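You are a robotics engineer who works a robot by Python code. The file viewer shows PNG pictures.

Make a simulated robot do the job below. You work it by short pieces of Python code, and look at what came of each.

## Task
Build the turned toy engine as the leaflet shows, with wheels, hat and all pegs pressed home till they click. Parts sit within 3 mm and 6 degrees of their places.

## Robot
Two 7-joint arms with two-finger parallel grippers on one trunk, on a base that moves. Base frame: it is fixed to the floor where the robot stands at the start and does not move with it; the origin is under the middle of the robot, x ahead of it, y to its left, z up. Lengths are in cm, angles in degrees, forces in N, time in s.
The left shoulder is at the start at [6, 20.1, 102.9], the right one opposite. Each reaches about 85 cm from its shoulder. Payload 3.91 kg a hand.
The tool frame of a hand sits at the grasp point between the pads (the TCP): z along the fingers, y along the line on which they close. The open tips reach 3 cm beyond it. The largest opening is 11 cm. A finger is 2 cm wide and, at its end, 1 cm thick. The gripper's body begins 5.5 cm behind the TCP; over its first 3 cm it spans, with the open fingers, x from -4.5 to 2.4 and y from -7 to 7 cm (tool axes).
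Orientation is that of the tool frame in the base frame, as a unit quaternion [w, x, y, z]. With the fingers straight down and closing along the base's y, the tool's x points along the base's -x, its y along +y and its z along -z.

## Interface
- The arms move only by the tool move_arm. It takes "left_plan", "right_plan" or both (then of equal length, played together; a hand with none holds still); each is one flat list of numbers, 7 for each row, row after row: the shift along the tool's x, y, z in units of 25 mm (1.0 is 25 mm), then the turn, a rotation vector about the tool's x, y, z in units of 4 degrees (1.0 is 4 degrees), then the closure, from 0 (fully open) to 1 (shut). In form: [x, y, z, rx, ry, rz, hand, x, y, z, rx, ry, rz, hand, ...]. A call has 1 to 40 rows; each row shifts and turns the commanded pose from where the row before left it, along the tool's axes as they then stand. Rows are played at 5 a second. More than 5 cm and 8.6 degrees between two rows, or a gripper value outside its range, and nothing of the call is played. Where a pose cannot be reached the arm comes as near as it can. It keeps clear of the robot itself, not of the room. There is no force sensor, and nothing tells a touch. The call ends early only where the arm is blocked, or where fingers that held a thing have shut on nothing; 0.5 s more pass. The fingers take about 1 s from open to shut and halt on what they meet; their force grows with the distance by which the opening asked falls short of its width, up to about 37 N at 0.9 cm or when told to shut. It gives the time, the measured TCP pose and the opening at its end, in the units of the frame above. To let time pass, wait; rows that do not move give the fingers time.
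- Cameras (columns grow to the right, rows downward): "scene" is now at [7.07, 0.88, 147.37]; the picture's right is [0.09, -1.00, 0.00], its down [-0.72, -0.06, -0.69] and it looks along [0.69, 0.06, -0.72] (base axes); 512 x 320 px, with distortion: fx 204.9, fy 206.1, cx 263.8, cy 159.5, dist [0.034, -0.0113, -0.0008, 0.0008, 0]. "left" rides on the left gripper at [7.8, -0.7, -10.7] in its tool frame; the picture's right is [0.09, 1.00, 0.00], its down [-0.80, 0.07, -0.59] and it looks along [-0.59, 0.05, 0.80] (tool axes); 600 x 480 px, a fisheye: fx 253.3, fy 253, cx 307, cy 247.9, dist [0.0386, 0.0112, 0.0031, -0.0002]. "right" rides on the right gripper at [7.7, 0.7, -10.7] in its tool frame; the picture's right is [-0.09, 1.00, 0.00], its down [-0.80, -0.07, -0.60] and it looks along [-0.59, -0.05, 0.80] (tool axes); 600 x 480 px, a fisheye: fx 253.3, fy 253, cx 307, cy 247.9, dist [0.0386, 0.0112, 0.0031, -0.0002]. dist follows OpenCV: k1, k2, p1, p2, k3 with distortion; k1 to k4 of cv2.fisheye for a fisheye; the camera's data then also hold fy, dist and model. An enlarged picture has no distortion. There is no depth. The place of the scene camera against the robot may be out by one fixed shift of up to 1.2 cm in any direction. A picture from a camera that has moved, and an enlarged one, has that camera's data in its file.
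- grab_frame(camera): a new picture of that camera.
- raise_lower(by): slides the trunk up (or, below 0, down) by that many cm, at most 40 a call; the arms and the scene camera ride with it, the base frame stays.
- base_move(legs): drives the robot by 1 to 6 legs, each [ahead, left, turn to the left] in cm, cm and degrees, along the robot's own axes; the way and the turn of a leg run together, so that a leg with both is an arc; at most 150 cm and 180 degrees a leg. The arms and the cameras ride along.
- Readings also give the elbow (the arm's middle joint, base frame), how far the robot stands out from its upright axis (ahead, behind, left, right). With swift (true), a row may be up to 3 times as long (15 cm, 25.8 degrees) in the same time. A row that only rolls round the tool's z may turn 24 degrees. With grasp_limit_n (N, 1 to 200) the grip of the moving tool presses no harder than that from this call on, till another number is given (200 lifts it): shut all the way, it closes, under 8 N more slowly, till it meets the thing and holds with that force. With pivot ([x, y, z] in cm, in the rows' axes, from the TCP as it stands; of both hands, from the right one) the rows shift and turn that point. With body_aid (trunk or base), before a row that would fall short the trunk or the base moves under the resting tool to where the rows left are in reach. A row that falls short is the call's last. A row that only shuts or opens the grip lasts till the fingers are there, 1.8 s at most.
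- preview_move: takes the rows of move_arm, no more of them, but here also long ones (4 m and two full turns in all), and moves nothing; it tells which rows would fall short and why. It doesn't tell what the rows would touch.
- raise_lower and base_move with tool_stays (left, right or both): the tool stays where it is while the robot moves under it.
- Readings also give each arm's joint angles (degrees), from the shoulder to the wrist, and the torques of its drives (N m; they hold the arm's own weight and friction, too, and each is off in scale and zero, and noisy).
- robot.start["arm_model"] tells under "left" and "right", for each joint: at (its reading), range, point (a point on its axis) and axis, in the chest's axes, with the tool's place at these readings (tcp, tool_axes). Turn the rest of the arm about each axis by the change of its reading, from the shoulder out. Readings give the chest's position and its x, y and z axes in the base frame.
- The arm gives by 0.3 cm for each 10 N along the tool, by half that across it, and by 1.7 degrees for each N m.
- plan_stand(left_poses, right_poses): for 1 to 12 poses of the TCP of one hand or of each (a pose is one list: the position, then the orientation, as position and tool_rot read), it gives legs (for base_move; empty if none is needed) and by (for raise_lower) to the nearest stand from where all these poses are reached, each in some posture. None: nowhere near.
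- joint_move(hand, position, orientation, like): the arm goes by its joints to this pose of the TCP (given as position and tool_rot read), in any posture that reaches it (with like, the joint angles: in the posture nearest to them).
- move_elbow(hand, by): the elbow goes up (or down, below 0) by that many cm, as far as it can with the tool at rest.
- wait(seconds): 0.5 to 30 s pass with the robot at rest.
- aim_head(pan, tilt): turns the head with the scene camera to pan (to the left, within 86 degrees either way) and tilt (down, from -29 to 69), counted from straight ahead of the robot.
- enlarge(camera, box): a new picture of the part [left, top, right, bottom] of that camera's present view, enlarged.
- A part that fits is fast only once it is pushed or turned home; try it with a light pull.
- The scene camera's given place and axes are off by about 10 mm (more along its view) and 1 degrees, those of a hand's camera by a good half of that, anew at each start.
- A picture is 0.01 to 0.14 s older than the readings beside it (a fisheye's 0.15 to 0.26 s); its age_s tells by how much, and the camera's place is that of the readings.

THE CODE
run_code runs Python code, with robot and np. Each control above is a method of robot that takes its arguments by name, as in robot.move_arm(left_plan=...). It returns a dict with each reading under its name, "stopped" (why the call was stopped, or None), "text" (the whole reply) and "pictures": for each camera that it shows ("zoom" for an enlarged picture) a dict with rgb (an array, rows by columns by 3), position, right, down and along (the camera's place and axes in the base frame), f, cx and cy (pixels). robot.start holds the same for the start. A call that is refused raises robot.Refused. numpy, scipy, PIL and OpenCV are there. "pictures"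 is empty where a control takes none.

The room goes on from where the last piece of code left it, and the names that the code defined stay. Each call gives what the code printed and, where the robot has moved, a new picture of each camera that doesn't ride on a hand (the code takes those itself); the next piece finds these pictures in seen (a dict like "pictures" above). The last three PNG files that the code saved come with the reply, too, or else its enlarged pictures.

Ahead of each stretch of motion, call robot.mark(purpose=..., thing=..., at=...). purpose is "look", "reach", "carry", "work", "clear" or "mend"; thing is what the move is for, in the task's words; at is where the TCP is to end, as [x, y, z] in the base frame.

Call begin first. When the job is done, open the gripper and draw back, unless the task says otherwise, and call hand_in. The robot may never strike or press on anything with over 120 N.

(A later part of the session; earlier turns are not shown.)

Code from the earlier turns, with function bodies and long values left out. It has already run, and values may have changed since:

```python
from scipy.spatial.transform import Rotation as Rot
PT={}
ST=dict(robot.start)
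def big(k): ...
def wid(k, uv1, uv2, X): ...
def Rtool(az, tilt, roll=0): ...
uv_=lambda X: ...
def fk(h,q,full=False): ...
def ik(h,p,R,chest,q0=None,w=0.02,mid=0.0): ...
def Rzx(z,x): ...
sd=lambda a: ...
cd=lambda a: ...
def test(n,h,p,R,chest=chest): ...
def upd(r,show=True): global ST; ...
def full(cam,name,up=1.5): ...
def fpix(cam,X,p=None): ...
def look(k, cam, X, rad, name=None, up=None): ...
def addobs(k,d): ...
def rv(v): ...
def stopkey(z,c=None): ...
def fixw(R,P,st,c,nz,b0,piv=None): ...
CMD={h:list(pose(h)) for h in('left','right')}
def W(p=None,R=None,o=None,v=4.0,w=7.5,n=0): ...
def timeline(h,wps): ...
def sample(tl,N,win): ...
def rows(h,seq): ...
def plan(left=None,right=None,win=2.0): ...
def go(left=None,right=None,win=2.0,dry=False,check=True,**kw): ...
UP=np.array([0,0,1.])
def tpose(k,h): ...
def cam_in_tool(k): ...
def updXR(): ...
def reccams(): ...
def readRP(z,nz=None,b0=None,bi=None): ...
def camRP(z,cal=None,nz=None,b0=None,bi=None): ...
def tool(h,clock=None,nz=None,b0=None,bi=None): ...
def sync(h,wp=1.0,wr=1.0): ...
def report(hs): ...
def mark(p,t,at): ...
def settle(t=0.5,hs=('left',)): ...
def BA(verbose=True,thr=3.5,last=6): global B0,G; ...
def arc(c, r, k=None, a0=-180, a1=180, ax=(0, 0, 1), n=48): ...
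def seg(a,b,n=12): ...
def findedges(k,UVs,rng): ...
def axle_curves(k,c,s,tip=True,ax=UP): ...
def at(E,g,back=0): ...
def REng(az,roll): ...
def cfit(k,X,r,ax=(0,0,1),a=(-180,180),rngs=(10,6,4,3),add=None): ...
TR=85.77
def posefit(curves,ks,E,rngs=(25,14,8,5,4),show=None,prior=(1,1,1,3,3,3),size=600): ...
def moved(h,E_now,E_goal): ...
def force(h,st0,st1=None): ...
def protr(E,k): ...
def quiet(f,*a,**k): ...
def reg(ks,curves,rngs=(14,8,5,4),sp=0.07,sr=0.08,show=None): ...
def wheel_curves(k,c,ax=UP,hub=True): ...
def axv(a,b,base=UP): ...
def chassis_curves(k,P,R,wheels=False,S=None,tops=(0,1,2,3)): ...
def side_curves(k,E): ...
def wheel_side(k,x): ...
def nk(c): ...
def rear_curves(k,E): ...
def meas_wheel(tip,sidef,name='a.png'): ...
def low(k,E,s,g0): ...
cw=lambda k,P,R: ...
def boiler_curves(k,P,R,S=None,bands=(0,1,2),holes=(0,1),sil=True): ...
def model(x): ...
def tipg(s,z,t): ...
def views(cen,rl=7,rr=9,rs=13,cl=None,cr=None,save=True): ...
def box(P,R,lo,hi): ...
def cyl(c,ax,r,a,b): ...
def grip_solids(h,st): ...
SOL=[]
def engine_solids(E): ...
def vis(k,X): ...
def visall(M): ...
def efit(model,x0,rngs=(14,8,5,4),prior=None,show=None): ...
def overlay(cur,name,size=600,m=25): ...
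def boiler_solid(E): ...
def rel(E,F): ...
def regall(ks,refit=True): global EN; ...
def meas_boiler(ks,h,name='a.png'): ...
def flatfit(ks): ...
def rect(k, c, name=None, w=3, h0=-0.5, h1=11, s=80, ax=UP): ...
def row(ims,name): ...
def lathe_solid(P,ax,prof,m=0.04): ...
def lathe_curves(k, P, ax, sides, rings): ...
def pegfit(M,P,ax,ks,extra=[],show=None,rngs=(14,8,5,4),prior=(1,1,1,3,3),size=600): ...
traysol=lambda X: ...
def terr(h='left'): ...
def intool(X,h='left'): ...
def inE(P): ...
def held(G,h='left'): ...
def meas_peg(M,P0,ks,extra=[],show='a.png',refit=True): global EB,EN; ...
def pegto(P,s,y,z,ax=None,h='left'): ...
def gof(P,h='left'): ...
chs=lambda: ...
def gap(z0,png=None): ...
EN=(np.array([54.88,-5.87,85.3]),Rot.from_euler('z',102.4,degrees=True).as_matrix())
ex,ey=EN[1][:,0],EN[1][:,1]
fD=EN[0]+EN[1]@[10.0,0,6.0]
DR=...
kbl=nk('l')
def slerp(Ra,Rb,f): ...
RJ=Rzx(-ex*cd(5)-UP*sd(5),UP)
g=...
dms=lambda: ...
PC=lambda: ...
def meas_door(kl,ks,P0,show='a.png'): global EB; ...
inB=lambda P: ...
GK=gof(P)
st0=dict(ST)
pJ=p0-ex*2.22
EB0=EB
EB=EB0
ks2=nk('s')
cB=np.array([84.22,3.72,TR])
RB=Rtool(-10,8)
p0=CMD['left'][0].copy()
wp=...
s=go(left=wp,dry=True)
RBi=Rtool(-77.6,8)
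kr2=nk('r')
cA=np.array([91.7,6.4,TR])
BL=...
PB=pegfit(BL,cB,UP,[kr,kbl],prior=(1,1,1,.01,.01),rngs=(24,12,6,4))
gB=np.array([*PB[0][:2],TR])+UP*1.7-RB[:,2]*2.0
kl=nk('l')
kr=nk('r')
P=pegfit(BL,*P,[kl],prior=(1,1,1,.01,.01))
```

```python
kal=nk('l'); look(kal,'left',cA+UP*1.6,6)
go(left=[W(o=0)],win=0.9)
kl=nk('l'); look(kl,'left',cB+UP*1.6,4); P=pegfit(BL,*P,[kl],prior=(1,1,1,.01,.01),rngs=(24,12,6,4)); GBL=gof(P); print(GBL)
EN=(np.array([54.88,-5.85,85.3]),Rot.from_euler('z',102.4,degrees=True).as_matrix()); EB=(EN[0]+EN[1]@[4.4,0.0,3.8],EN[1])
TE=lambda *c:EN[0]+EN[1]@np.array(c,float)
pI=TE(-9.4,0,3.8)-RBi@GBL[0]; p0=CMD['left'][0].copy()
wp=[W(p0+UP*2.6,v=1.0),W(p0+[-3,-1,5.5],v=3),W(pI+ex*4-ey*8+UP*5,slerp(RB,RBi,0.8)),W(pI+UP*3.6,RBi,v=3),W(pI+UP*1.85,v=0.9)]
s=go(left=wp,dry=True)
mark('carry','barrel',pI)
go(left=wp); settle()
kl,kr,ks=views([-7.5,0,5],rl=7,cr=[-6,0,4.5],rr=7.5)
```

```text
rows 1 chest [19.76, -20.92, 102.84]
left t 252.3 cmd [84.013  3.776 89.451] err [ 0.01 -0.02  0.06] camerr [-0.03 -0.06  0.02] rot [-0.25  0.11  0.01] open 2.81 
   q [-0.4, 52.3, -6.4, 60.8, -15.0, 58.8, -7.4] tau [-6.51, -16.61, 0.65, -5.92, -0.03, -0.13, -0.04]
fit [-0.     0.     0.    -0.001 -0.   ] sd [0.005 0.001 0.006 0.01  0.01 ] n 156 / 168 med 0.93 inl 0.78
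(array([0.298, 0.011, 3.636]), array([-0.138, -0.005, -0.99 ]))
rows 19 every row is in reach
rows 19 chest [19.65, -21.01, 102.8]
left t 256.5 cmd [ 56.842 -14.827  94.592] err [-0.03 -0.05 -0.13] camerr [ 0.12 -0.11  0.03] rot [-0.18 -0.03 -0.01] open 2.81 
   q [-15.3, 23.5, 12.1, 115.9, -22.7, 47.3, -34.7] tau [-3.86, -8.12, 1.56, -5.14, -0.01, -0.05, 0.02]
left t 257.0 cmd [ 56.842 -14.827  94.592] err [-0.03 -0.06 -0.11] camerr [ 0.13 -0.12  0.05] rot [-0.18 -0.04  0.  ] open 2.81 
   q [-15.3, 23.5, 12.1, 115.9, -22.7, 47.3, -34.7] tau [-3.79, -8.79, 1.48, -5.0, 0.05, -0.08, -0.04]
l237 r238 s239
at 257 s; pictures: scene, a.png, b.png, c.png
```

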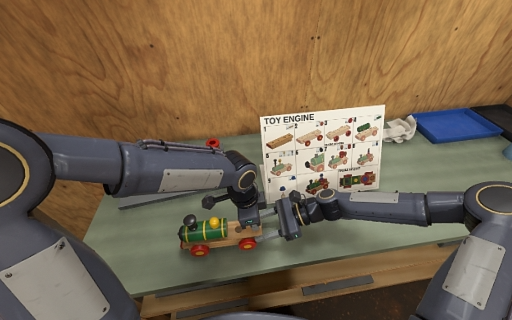

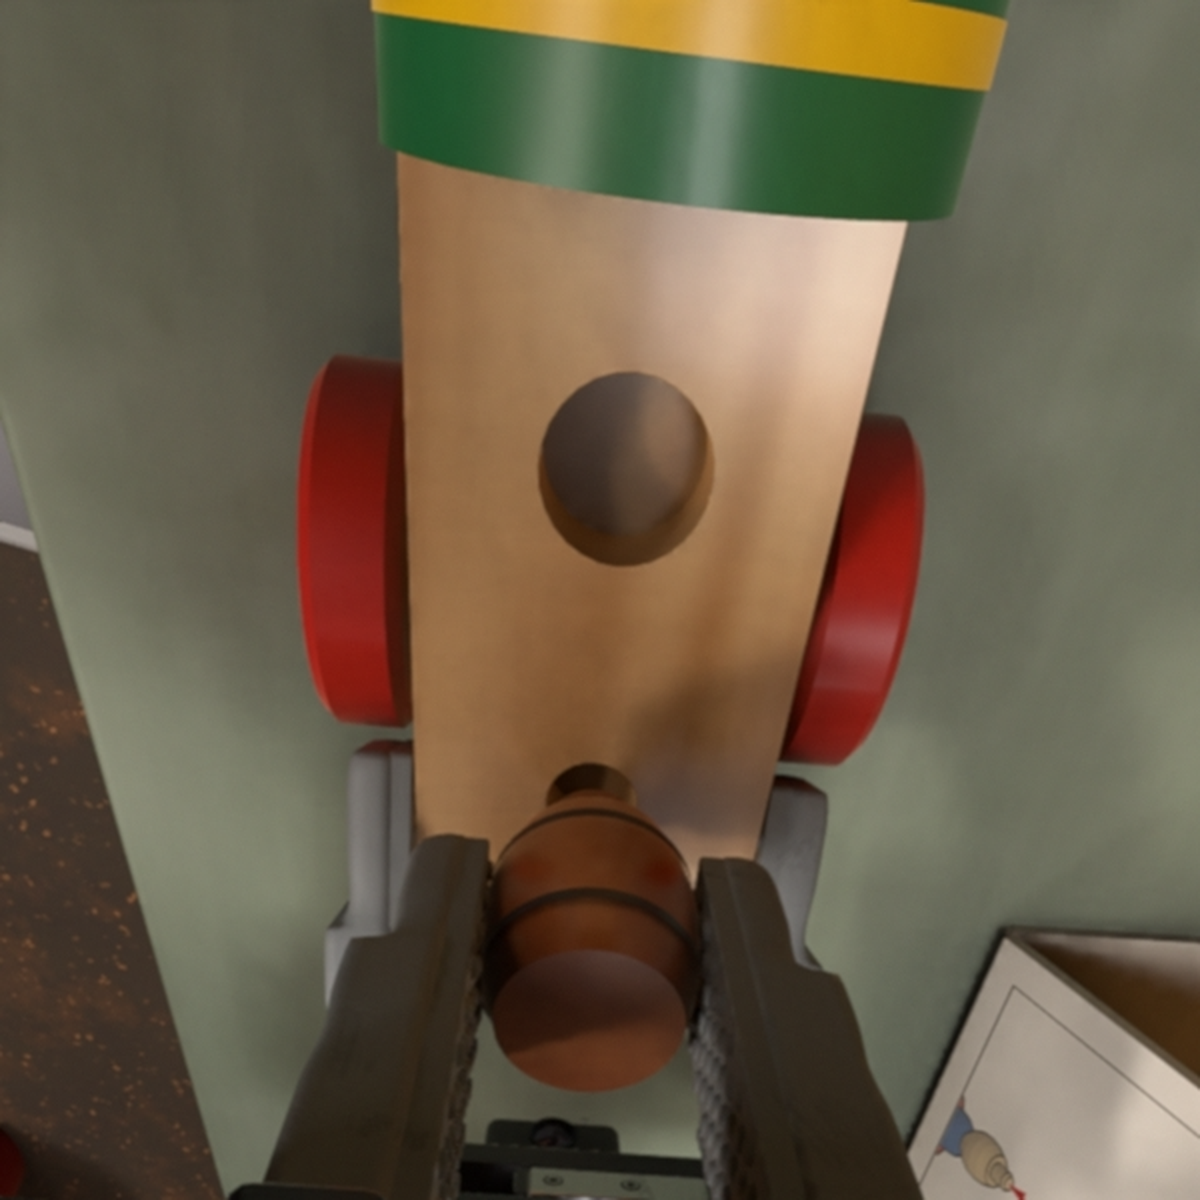

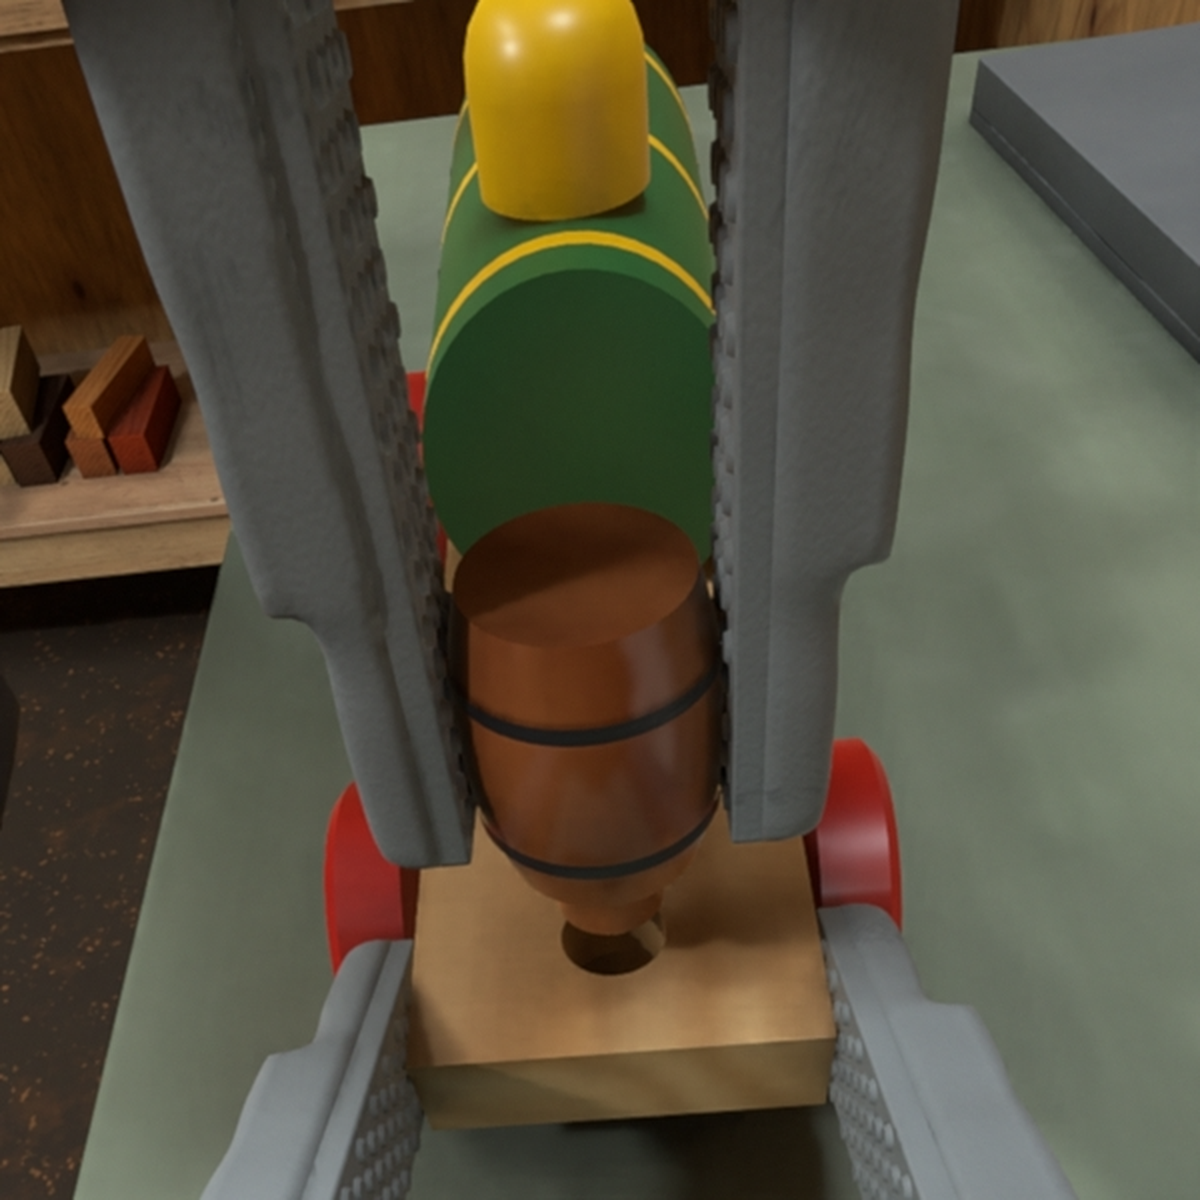

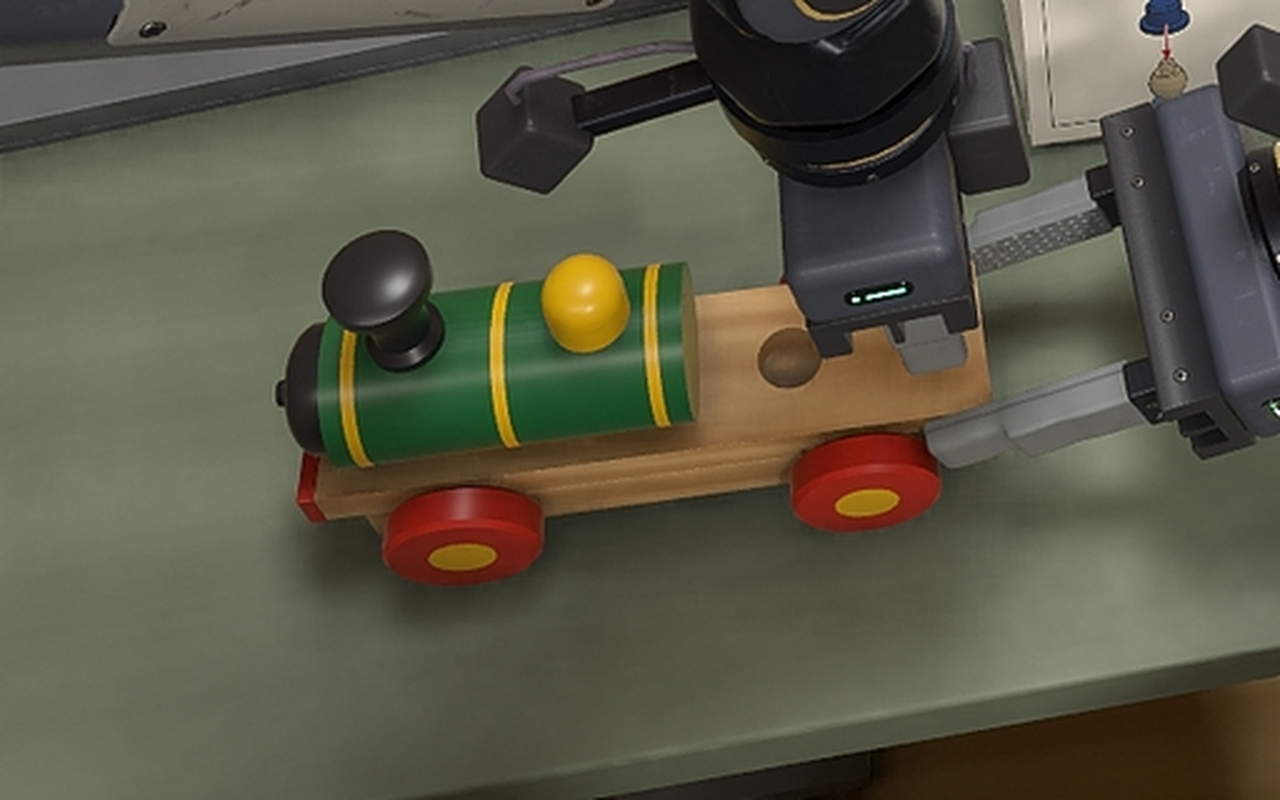

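```python
drs=lambda:[lathe_solid(TE(10,0,6),EN[1][:,0],DR['prof'],-0.08)]
def engc(k,P,R): return cw(k,P,R)+boiler_curves(k,P+R@BOFF,R,holes=())
BOFF=np.array([4.44,0.0,3.8])
def meas2(M,P0,ks,extra=[],show='a.png',kp=None,prior=(1,1,1,3,3)):
    global EN,EB
    sol=lambda:engine_solids(EN)+[boiler_solid(EB)]+chs()+dms()+drs()+extra
    SOL[:]=sol()+[lathe_solid(*P0,M['prof'],-0.12)]
    E=posefit(cw,ks,EN,rngs=(20,10,6,4),prior=(1,1,1,.2,.2,.5)); print('engine moved',*rel(EN,E)); EN=E; EB=(TE(*BOFF),EN[1])
    for k in ks:
        try: reg(k,lambda k:cw(k,*EN),rngs=(16,8,5,4))
        except ValueError: print('no edges',k)
    kp=kp or ks
    P=pegfit(M,*P0,kp,sol(),rngs=(24,12,6,4),prior=prior)
    o,a=inE(P); print('part in engine',o,'lean',np.degrees(a[:2]),'vs expected',(P[0]-P0[0])@EN[1],'in tool',gof(P))
    if show: overlay(sum([cw(k,*EN)+lathe_curves(k,*P,M['sides'],M['rings']) for k in kp],[]),show,800)
    return P
P=meas2(BL,held(GBL),[kl,kr,ks],kp=[kl,kr])
row([rect(kr,P[0],w=2,h0=-4,h1=2,s=130,ax=P[1])],'b.png')
```

```text
fit [ 0.09  -0.234 -0.088 -1.242  0.095  0.043] sd [0.013 0.01  0.02  0.117 0.156 0.059] n 220 / 746 med 1.53 inl 0.63
engine moved [-0.248 -0.038 -0.088] [0.36  1.192 0.043]
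reg ['l237'] fit [-0.015 -0.006 -0.054 -0.006  0.003  0.003] sd [0.007 0.009 0.022 0.023 0.02  0.02 ] n 70 / 224 med 0.52 inl 0.91
reg ['r238'] fit [ 0.055 -0.     0.012 -0.     0.001 -0.005] sd [0.008 0.012 0.018 0.02  0.02  0.021] n 42 / 224 med 0.49 inl 0.88
reg ['s239'] fit [ 0.261  0.004 -0.006 -0.363  0.011  0.452] sd [0.042 0.019 0.02  0.027 0.031 0.048] n 114 / 298 med 0.50 inl 0.95
fit [ 0.001  0.001 -0.    -0.022  0.024] sd [0.006 0.006 0.002 0.109 0.109] n 311 / 336 med 1.01 inl 0.70
part in engine [-9.415  0.005  5.563] lean [-0.663  0.515] vs expected [ 0.014  0.021 -0.028] in tool (array([0.312, 0.006, 3.609]), array([-0.133, -0.003, -0.991]))
at 257 s; pictures: a.png, b.png
```

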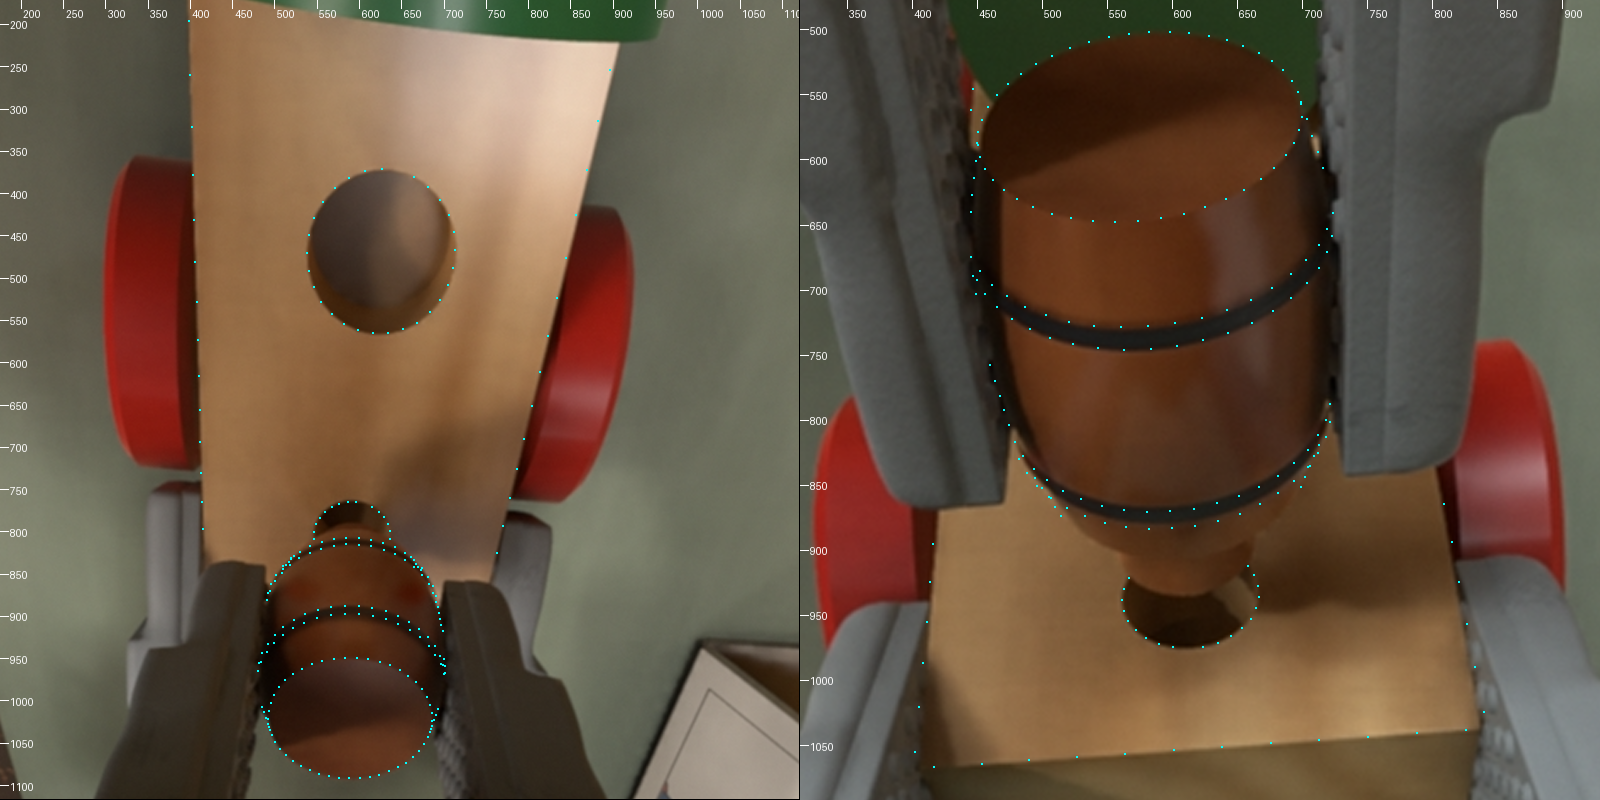

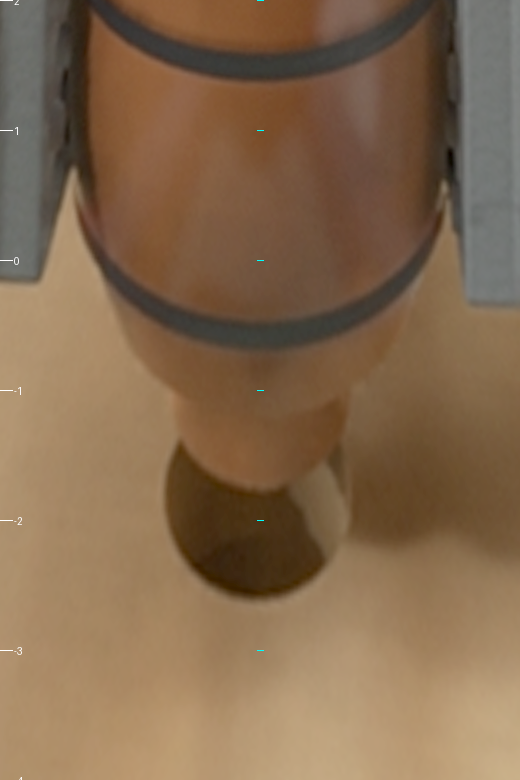

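```python
GBL=gof(P); st0=dict(ST); pS=CMD['left'][0]-UP*1.76
go(left=[W(pS+UP*0.45,v=0.35)],win=1.0); F=force('left',st0); print(F); assert abs(F[2])<6
mark('work','barrel',pS)
go(left=[W(pS-UP*0.75,v=0.3)],win=1.0); print(force('left',st0),force('right',st0)); report(['right'])
kl,kr,ks=views([-7.5,0,5],rl=7,cr=[-6,0,4.5],rr=7.5,save=False)
P=meas2(BL,held(GBL),[kl,kr,ks],kp=[kl,kr])
```

```text
rows 5 chest [19.64, -21.01, 102.81]
left t 258.2 cmd [ 56.842 -14.827  93.282] err [ 0.08 -0.05  0.32] camerr [ 0.01 -0.13  0.24] rot [-0.14  0.11  0.05] open 2.81 
   q [-15.2, 24.7, 11.6, 116.6, -23.5, 45.4, -34.3] tau [-3.81, -7.99, 0.97, -3.93, -0.11, -0.19, -0.02]
[ 0.8 -0.4 -4.5]
rows 5 chest [19.61, -21.02, 102.81]
left t 259.3 cmd [ 56.842 -14.827  92.082] err [ 0.15 -0.02  0.68] camerr [-0.11 -0.08  0.61] rot [-0.13  0.01  0.13] open 2.81 
   q [-15.0, 25.7, 11.1, 117.2, -24.2, 43.7, -33.9] tau [-2.62, -4.68, -0.11, -2.45, -0.38, 0.09, 0.01]
[  1.4   0.3 -13. ] [-0.5 -0.2  1.5]
right t 259.3 cmd [ 57.39  -17.593  88.986] err [-0.03 -0.11  0.06] camerr [ 0.1  -0.1   0.01] rot [-0.01  0.03  0.06] open 5.6 
   q [29.8, 61.2, 43.9, 111.1, 16.8, 32.8, 65.0] tau [-4.47, -12.11, 5.16, 0.19, 0.31, 0.4, -0.04]
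l240 r241 s242
fit [-0.058  0.27   0.002  1.883 -1.71  -0.695] sd [0.012 0.008 0.015 0.099 0.204 0.056] n 184 / 746 med 1.55 inl 0.63
engine moved [ 0.276 -0.001  0.008] [-2.061 -1.475 -0.729]
reg ['l240'] fit [ 0.005  0.052  0.235  0.002 -0.002 -0.01 ] sd [0.007 0.009 0.022 0.02  0.02  0.028] n 55 / 224 med 0.59 inl 0.80
reg ['r241'] fit [-0.18  -0.008 -0.041 -0.003 -0.002  0.002] sd [0.01  0.017 0.024 0.021 0.02  0.02 ] n 18 / 224 med 0.75 inl 0.94
reg ['s242'] fit [-0.086 -0.001 -0.312  0.321 -0.004 -0.483] sd [0.045 0.018 0.081 0.034 0.021 0.056] n 114 / 298 med 0.59 inl 0.84
fit [ 0.004  0.006  0.    -0.107  0.066] sd [0.008 0.007 0.003 0.142 0.163] n 303 / 336 med 1.28 inl 0.76
part in engine [-9.404 -0.082  4.134] lean [ 0.516 -0.813] vs expected [ 0.047 -0.028  0.228] in tool (array([0.309, 0.013, 3.615]), array([-0.137, -0.016, -0.99 ]))
at 259 s; pictures: scene, a.png
```

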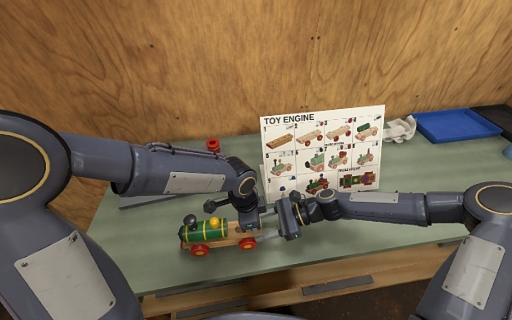

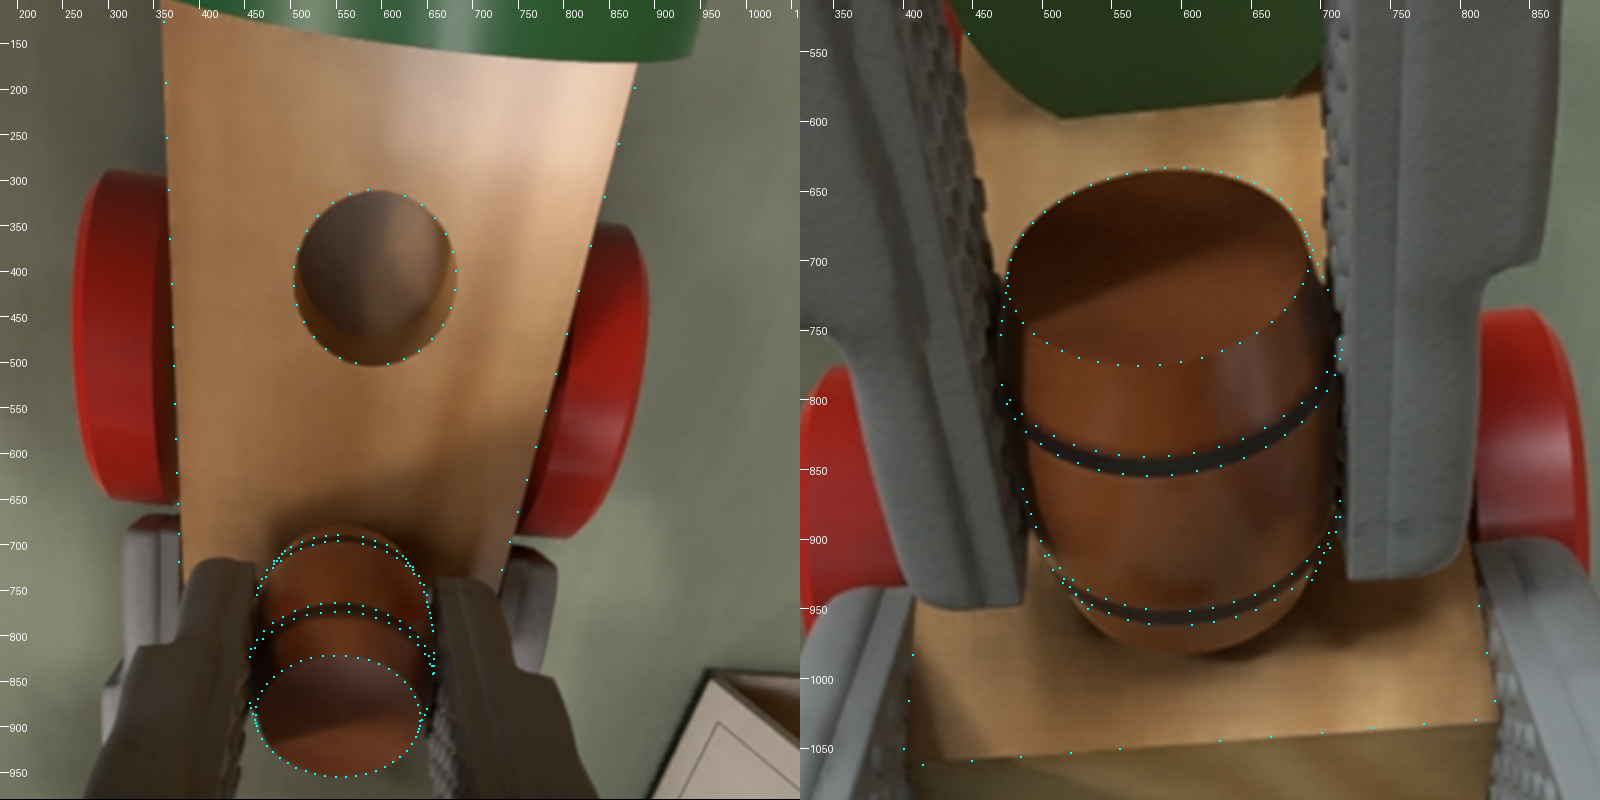

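```python
krH=kr
EN=(np.array([54.9,-5.9,85.3]),Rot.from_euler('z',102.4,degrees=True).as_matrix()); EB=(TE(*BOFF),EN[1])
mark('work','barrel',pS+UP*0.6)
go(left=[W(pS-UP*0.2,v=0.4)],win=1.0)
go(left=[W(n=2),W(pS+UP*0.55,v=0.25)],win=1.0,grasp_limit_n=4); print(force('left',st0),force('right',st0))
kr=nk('r'); look(kr,'right',TE(-6,0,4.5),7.5)
row([big(krH).crop((300,500,900,1150)),big(kr).crop((300,500,900,1150))],'a.png')
```

```text
rows 3 chest [19.64, -21.01, 102.79]
left t 260.0 cmd [ 56.842 -14.827  92.632] err [0.15 0.01 0.15] camerr [-0.11 -0.06  0.07] rot [-0.1   0.06  0.13] open 2.81 
   q [-15.1, 25.6, 11.1, 117.2, -24.1, 43.8, -33.9] tau [-2.91, -8.73, 1.25, -3.97, -0.05, 0.12, -0.11]
rows 6 chest [19.66, -21.0, 102.8]
left t 261.8 cmd [ 56.842 -14.827  93.382] err [-0.03  0.   -0.18] camerr [ 0.   -0.16 -0.1 ] rot [-0.12  0.1   0.24] open 2.88 
   q [-15.2, 24.9, 11.5, 116.7, -23.6, 45.1, -34.1] tau [-3.6, -9.47, 2.55, -5.25, 0.23, -0.1, -0.1]
[-0.9 -0.7  2.6] [0.4 0.2 0.1]
at 262 s; pictures: scene, a.png
```

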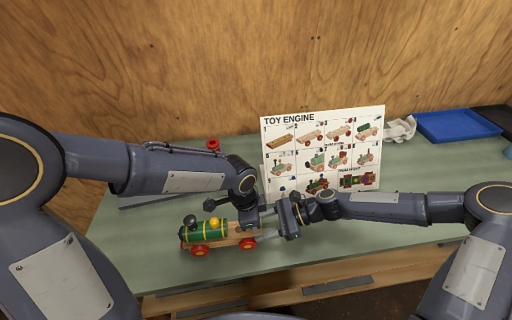

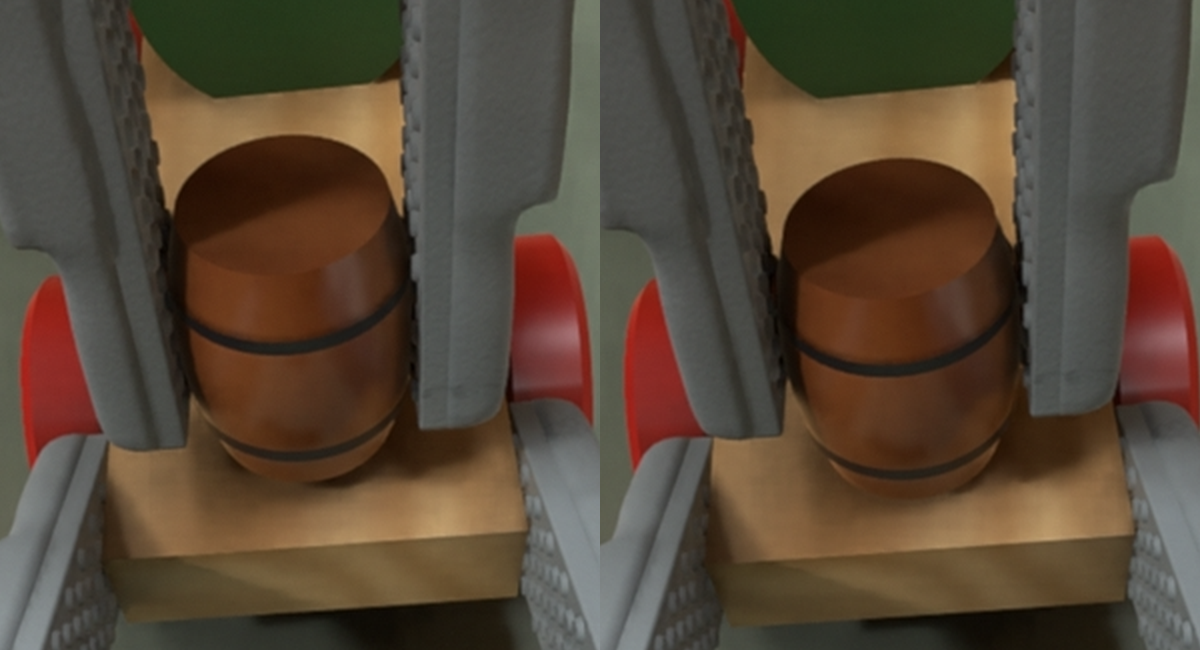

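```python
kl,kr,ks=views([-7.5,0,5],rl=7,cr=[-6,0,4.5],rr=7.5,save=False)
def meas2(M,P0,ks,extra=[],show='a.png',kp=None,prior=(1,1,1,3,3),cur=None):
    global EN,EB
    cur=cur or engc
    sol=lambda:engine_solids(EN)+[boiler_solid(EB)]+chs()+dms()+drs()+extra
    SOL[:]=sol()+[lathe_solid(*P0,M['prof'],-0.12)]
    f=lambda x:(EN[0]+x[:3],rv(np.array([0,0,x[3]]))@EN[1])
    E=f(efit(lambda x:sum([cur(k,*f(x)) for k in ks],[]),np.zeros(4),rngs=(20,10,6,4))); print('engine moved',*rel(EN,E)); EN=E; EB=(TE(*BOFF),EN[1])
    for k in ks:
        try: reg(k,lambda k:cur(k,*EN),rngs=(16,8,5,4))
        except ValueError: print('no edges',k)
    kp=kp or ks
    P=pegfit(M,*P0,kp,sol(),rngs=(24,12,6,4),prior=prior)
    o,a=inE(P); print('part in engine',o,'lean',np.degrees(a[:2]),'vs expected',(P[0]-P0[0])@EN[1],'in tool',gof(P))
    if show: overlay(sum([cur(k,*EN)+lathe_curves(k,*P,M['sides'],M['rings']) for k in kp],[]),show,800 if len(kp)<3 else 600)
    return P
P=meas2(BL,(TE(-9.4,0,3.8),UP),[kl,kr,ks],kp=[kl,kr])
```

```text
l244 r245 s246
fit [-0.017  0.049 -0.083 -0.118] sd [0.002 0.003 0.003 0.024] n 474 / 1218 med 0.55 inl 0.86
engine moved [ 0.052  0.006 -0.083] [ 0.     0.    -0.118]
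reg ['l244'] fit [ 0.018  0.17  -0.1    0.008 -0.001 -0.16 ] sd [0.006 0.004 0.011 0.023 0.02  0.043] n 80 / 304 med 0.44 inl 1.00
reg ['r245'] fit [-0.017  0.014 -0.01   0.004  0.001 -0.006] sd [0.008 0.008 0.008 0.02  0.02  0.018] n 133 / 420 med 0.59 inl 0.87
reg ['s246'] fit [ 0.007  0.001 -0.004  0.003  0.003 -0.002] sd [0.016 0.014 0.017 0.014 0.014 0.017] n 293 / 494 med 0.49 inl 0.94
fit [-0.004 -0.    -0.     0.017 -0.07 ] sd [0.006 0.006 0.002 0.121 0.118] n 324 / 336 med 0.91 inl 0.82
part in engine [-9.386 -0.007  3.811] lean [0.571 0.369] vs expected [ 0.066  0.019 -0.073] in tool (array([0.382, 0.015, 4.14 ]), array([-0.131, -0.008, -0.991]))
at 262 s; pictures: a.png
```

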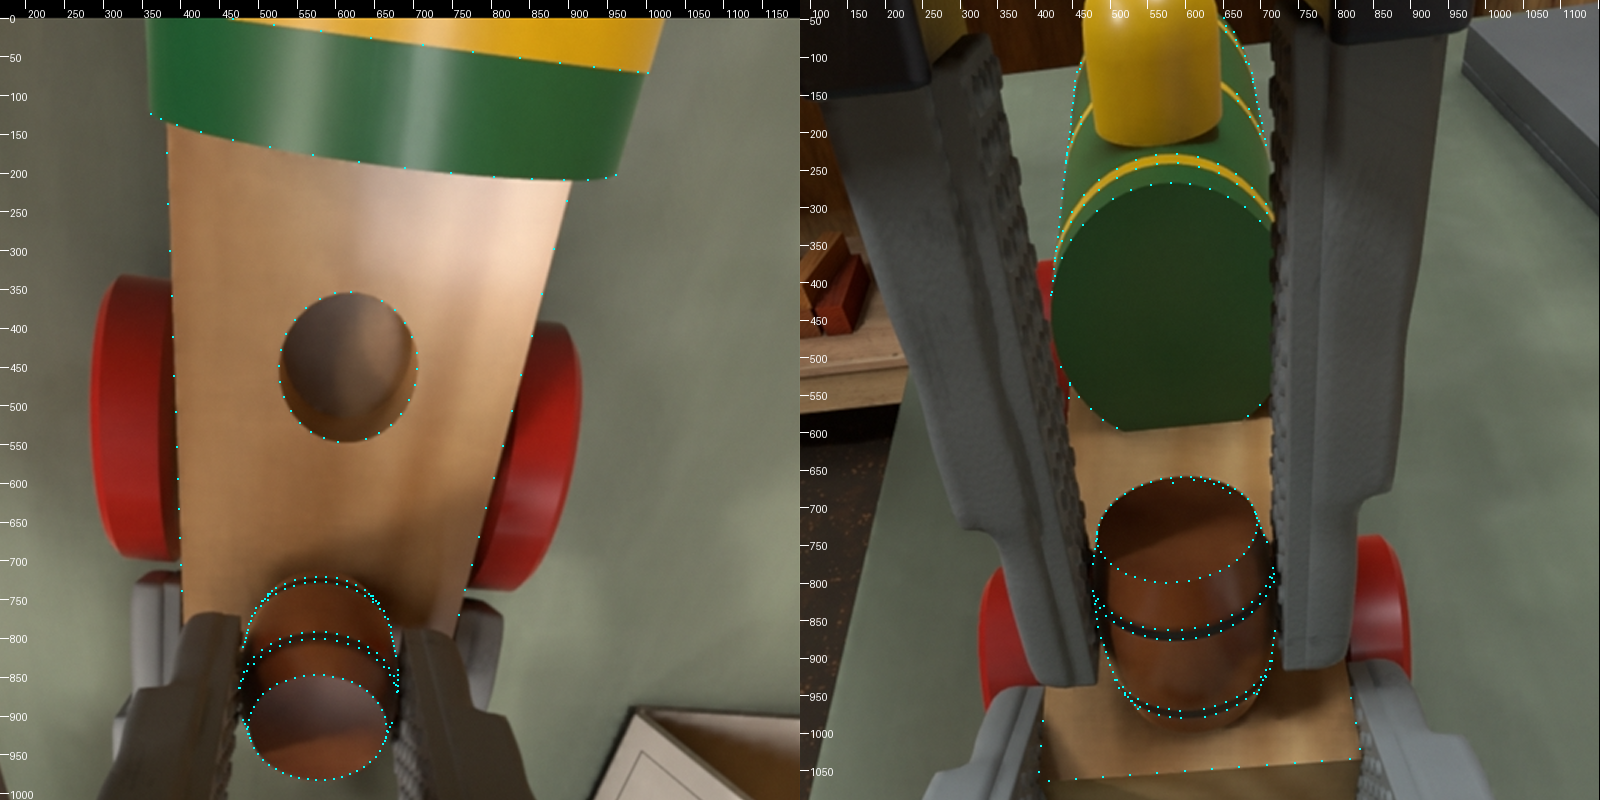

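```python
CB=dict(prof=[(-1.2,.95),(-1.07,1.08),(0,1.08),(0,2.49),(4.0,2.49),(4.25,2.8),(4.75,2.8),(5.0,2.6)],sides=[(.1,2.49,3.9,2.49),(4.3,2.8,4.7,2.8)],rings=[(0,2.49,-80,80),(2.95,2.5,-75,75),(3.4,2.5,-75,75),(4.75,2.8,-110,110),(5.0,2.6,-180,180),(4.9,1.33,-180,180)])
ks=nk('s'); look(ks,'scene',cA+UP*2.5,8,'b.png')
PA=pegfit(CB,cA,UP,[kr2,kal],[lathe_solid(cB,UP,BL['prof'],-0.15)],prior=(1,1,1,.01,.01),rngs=(24,12,6,4),show='a.png',size=800); print(PA[0]-cA)
RA=Rtool(0,17); gA=np.array([*PA[0][:2],TR])+UP*4.55-RA[:,2]*1.8
p0=CMD['left'][0].copy()
wp=[W(p0+UP*3.0,v=1.6),W(p0+ex*3-ey*7+UP*5,slerp(RBi,RA,0.15),o=5,v=3.5),W(gA+[-3,-1.5,5],RA,o=7.0),W(gA+UP*2.6,v=2),W(gA,v=1.1)]
s=go(left=wp,dry=True); test('cab','left',gA+UP*3,RA)
RAi=Rtool(-77.6,17); test('cabi','left',TE(-4.6,0,8.35)-RAi[:,2]*1.8,RAi)
```

```text
fit [-0.005 -0.006  0.001  0.001 -0.002] sd [0.01  0.008 0.004 0.01  0.01 ] n 194 / 480 med 0.88 inl 0.77
[ 0.142 -0.031  0.121]
rows 20 every row is in reach
cab                    [  0.  59.  -7.  38. -13.  64.  -2.] err 0.00 marg 36 [ 54.   5. 119.]
cabi                   [  5.  15.  21. 122. -15.  42. -52.] err 0.00 marg 30 [ 34.  11. 133.]
at 262 s; pictures: scene, b.png, a.png
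```

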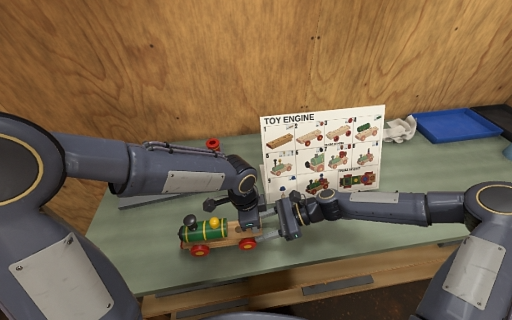

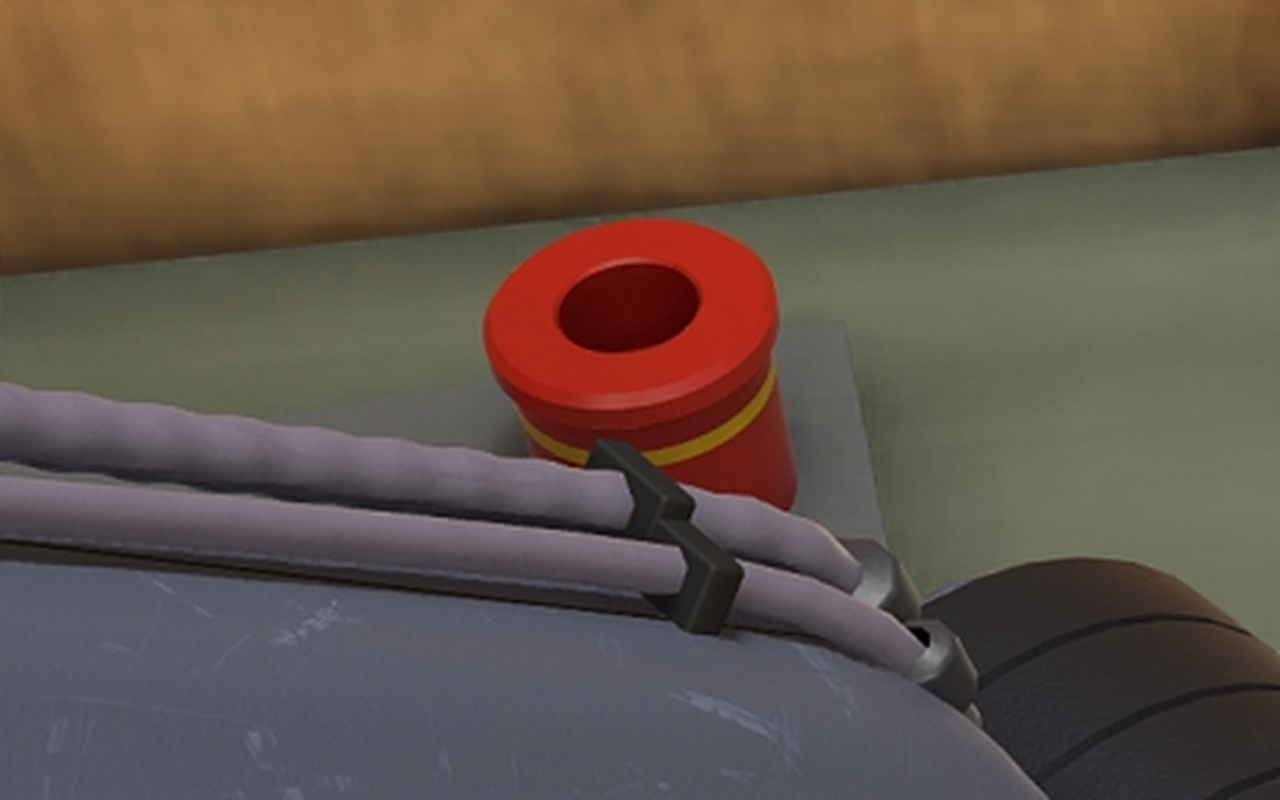

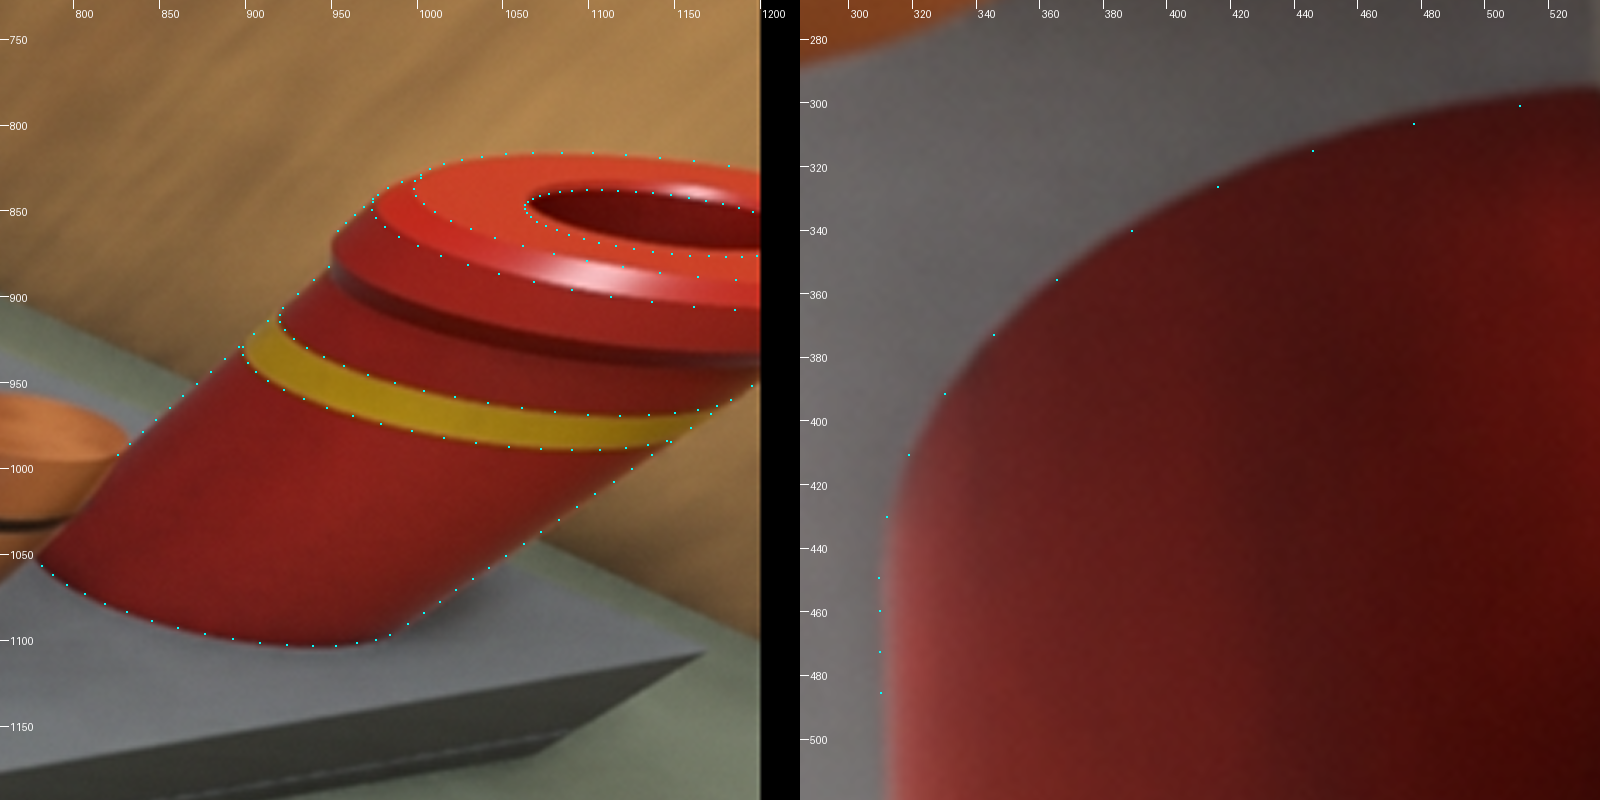

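```python
RA=Rtool(0,14); RAi=Rtool(-77.6,14); gA=np.array([91.75,6.38,TR])+UP*4.6-RA[:,2]*1.8
mark('clear','barrel',p0+UP*3.1)
go(left=[W(o=4.2,n=1),W(n=1),W(p0+UP*3.1,v=1.6)],win=1.0,grasp_limit_n=200)
wp=[W(p0+ex*3-ey*7+UP*5,slerp(RBi,RA,0.15),o=5,v=3.5),W(gA+[-3,-1.5,5],RA,o=7.0),W(gA+UP*2.6,v=2),W(gA,v=1.1)]
mark('reach','cab',gA)
go(left=wp); settle()
kl=nk('l'); look(kl,'left',cA+UP*3,5.5); kr=nk('r'); look(kr,'right',cA+UP*2.5,5)
P=pegfit(CB,*PA,[kl,kr],prior=(1,1,1,.01,.01),rngs=(24,12,6,4),show='a.png',size=800); print(P[0]-cA,intool(P[0]+UP*4.5))
P=pegfit(CB,*P,[kl],prior=(1,1,1,.01,.01)); print(P[0]-cA,intool(P[0]+UP*4.5)); big(kl).save('b.png')
```

```text
rows 5 chest [19.64, -21.01, 102.8]
left t 263.6 cmd [ 56.842 -14.827  96.482] err [-0.09  0.04  0.01] camerr [-0.13 -0.06  0.06] rot [-0.08  0.19  0.13] open 4.18 
   q [-15.4, 21.2, 13.0, 114.5, -21.1, 51.0, -35.5] tau [-3.46, -7.95, 1.91, -5.26, 0.1, -0.07, -0.11]
rows 18 chest [19.71, -21.09, 102.85]
left t 267.6 cmd [91.315  6.38  92.117] err [ 0.04  0.07 -0.19] camerr [ 0.09  0.   -0.07] rot [-0.   -0.15 -0.22] open 6.89 
   q [1.4, 61.7, -7.5, 37.3, -13.0, 65.5, -2.7] tau [-7.42, -19.06, 0.2, -6.38, -0.01, -0.34, -0.09]
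left t 268.1 cmd [91.315  6.38  92.117] err [ 0.05  0.06 -0.16] camerr [ 0.1  -0.01 -0.02] rot [ 0.   -0.18 -0.22] open 6.89 
   q [1.4, 61.7, -7.5, 37.3, -13.0, 65.5, -2.7] tau [-7.45, -18.56, 0.35, -6.58, -0.02, -0.3, -0.02]
fit [-0.015  0.003  0.023  0.001 -0.   ] sd [0.004 0.002 0.005 0.01  0.01 ] n 360 / 480 med 1.14 inl 0.71
[0.198 0.035 0.09 ] [-0.043  0.066  1.801]
fit [ 0.002  0.001 -0.002  0.003  0.004] sd [0.006 0.002 0.007 0.011 0.013] n 226 / 240 med 1.04 inl 0.91
[0.11  0.022 0.223] [0.011 0.053 1.651]
at 268 s; pictures: scene, a.png, b.png
```

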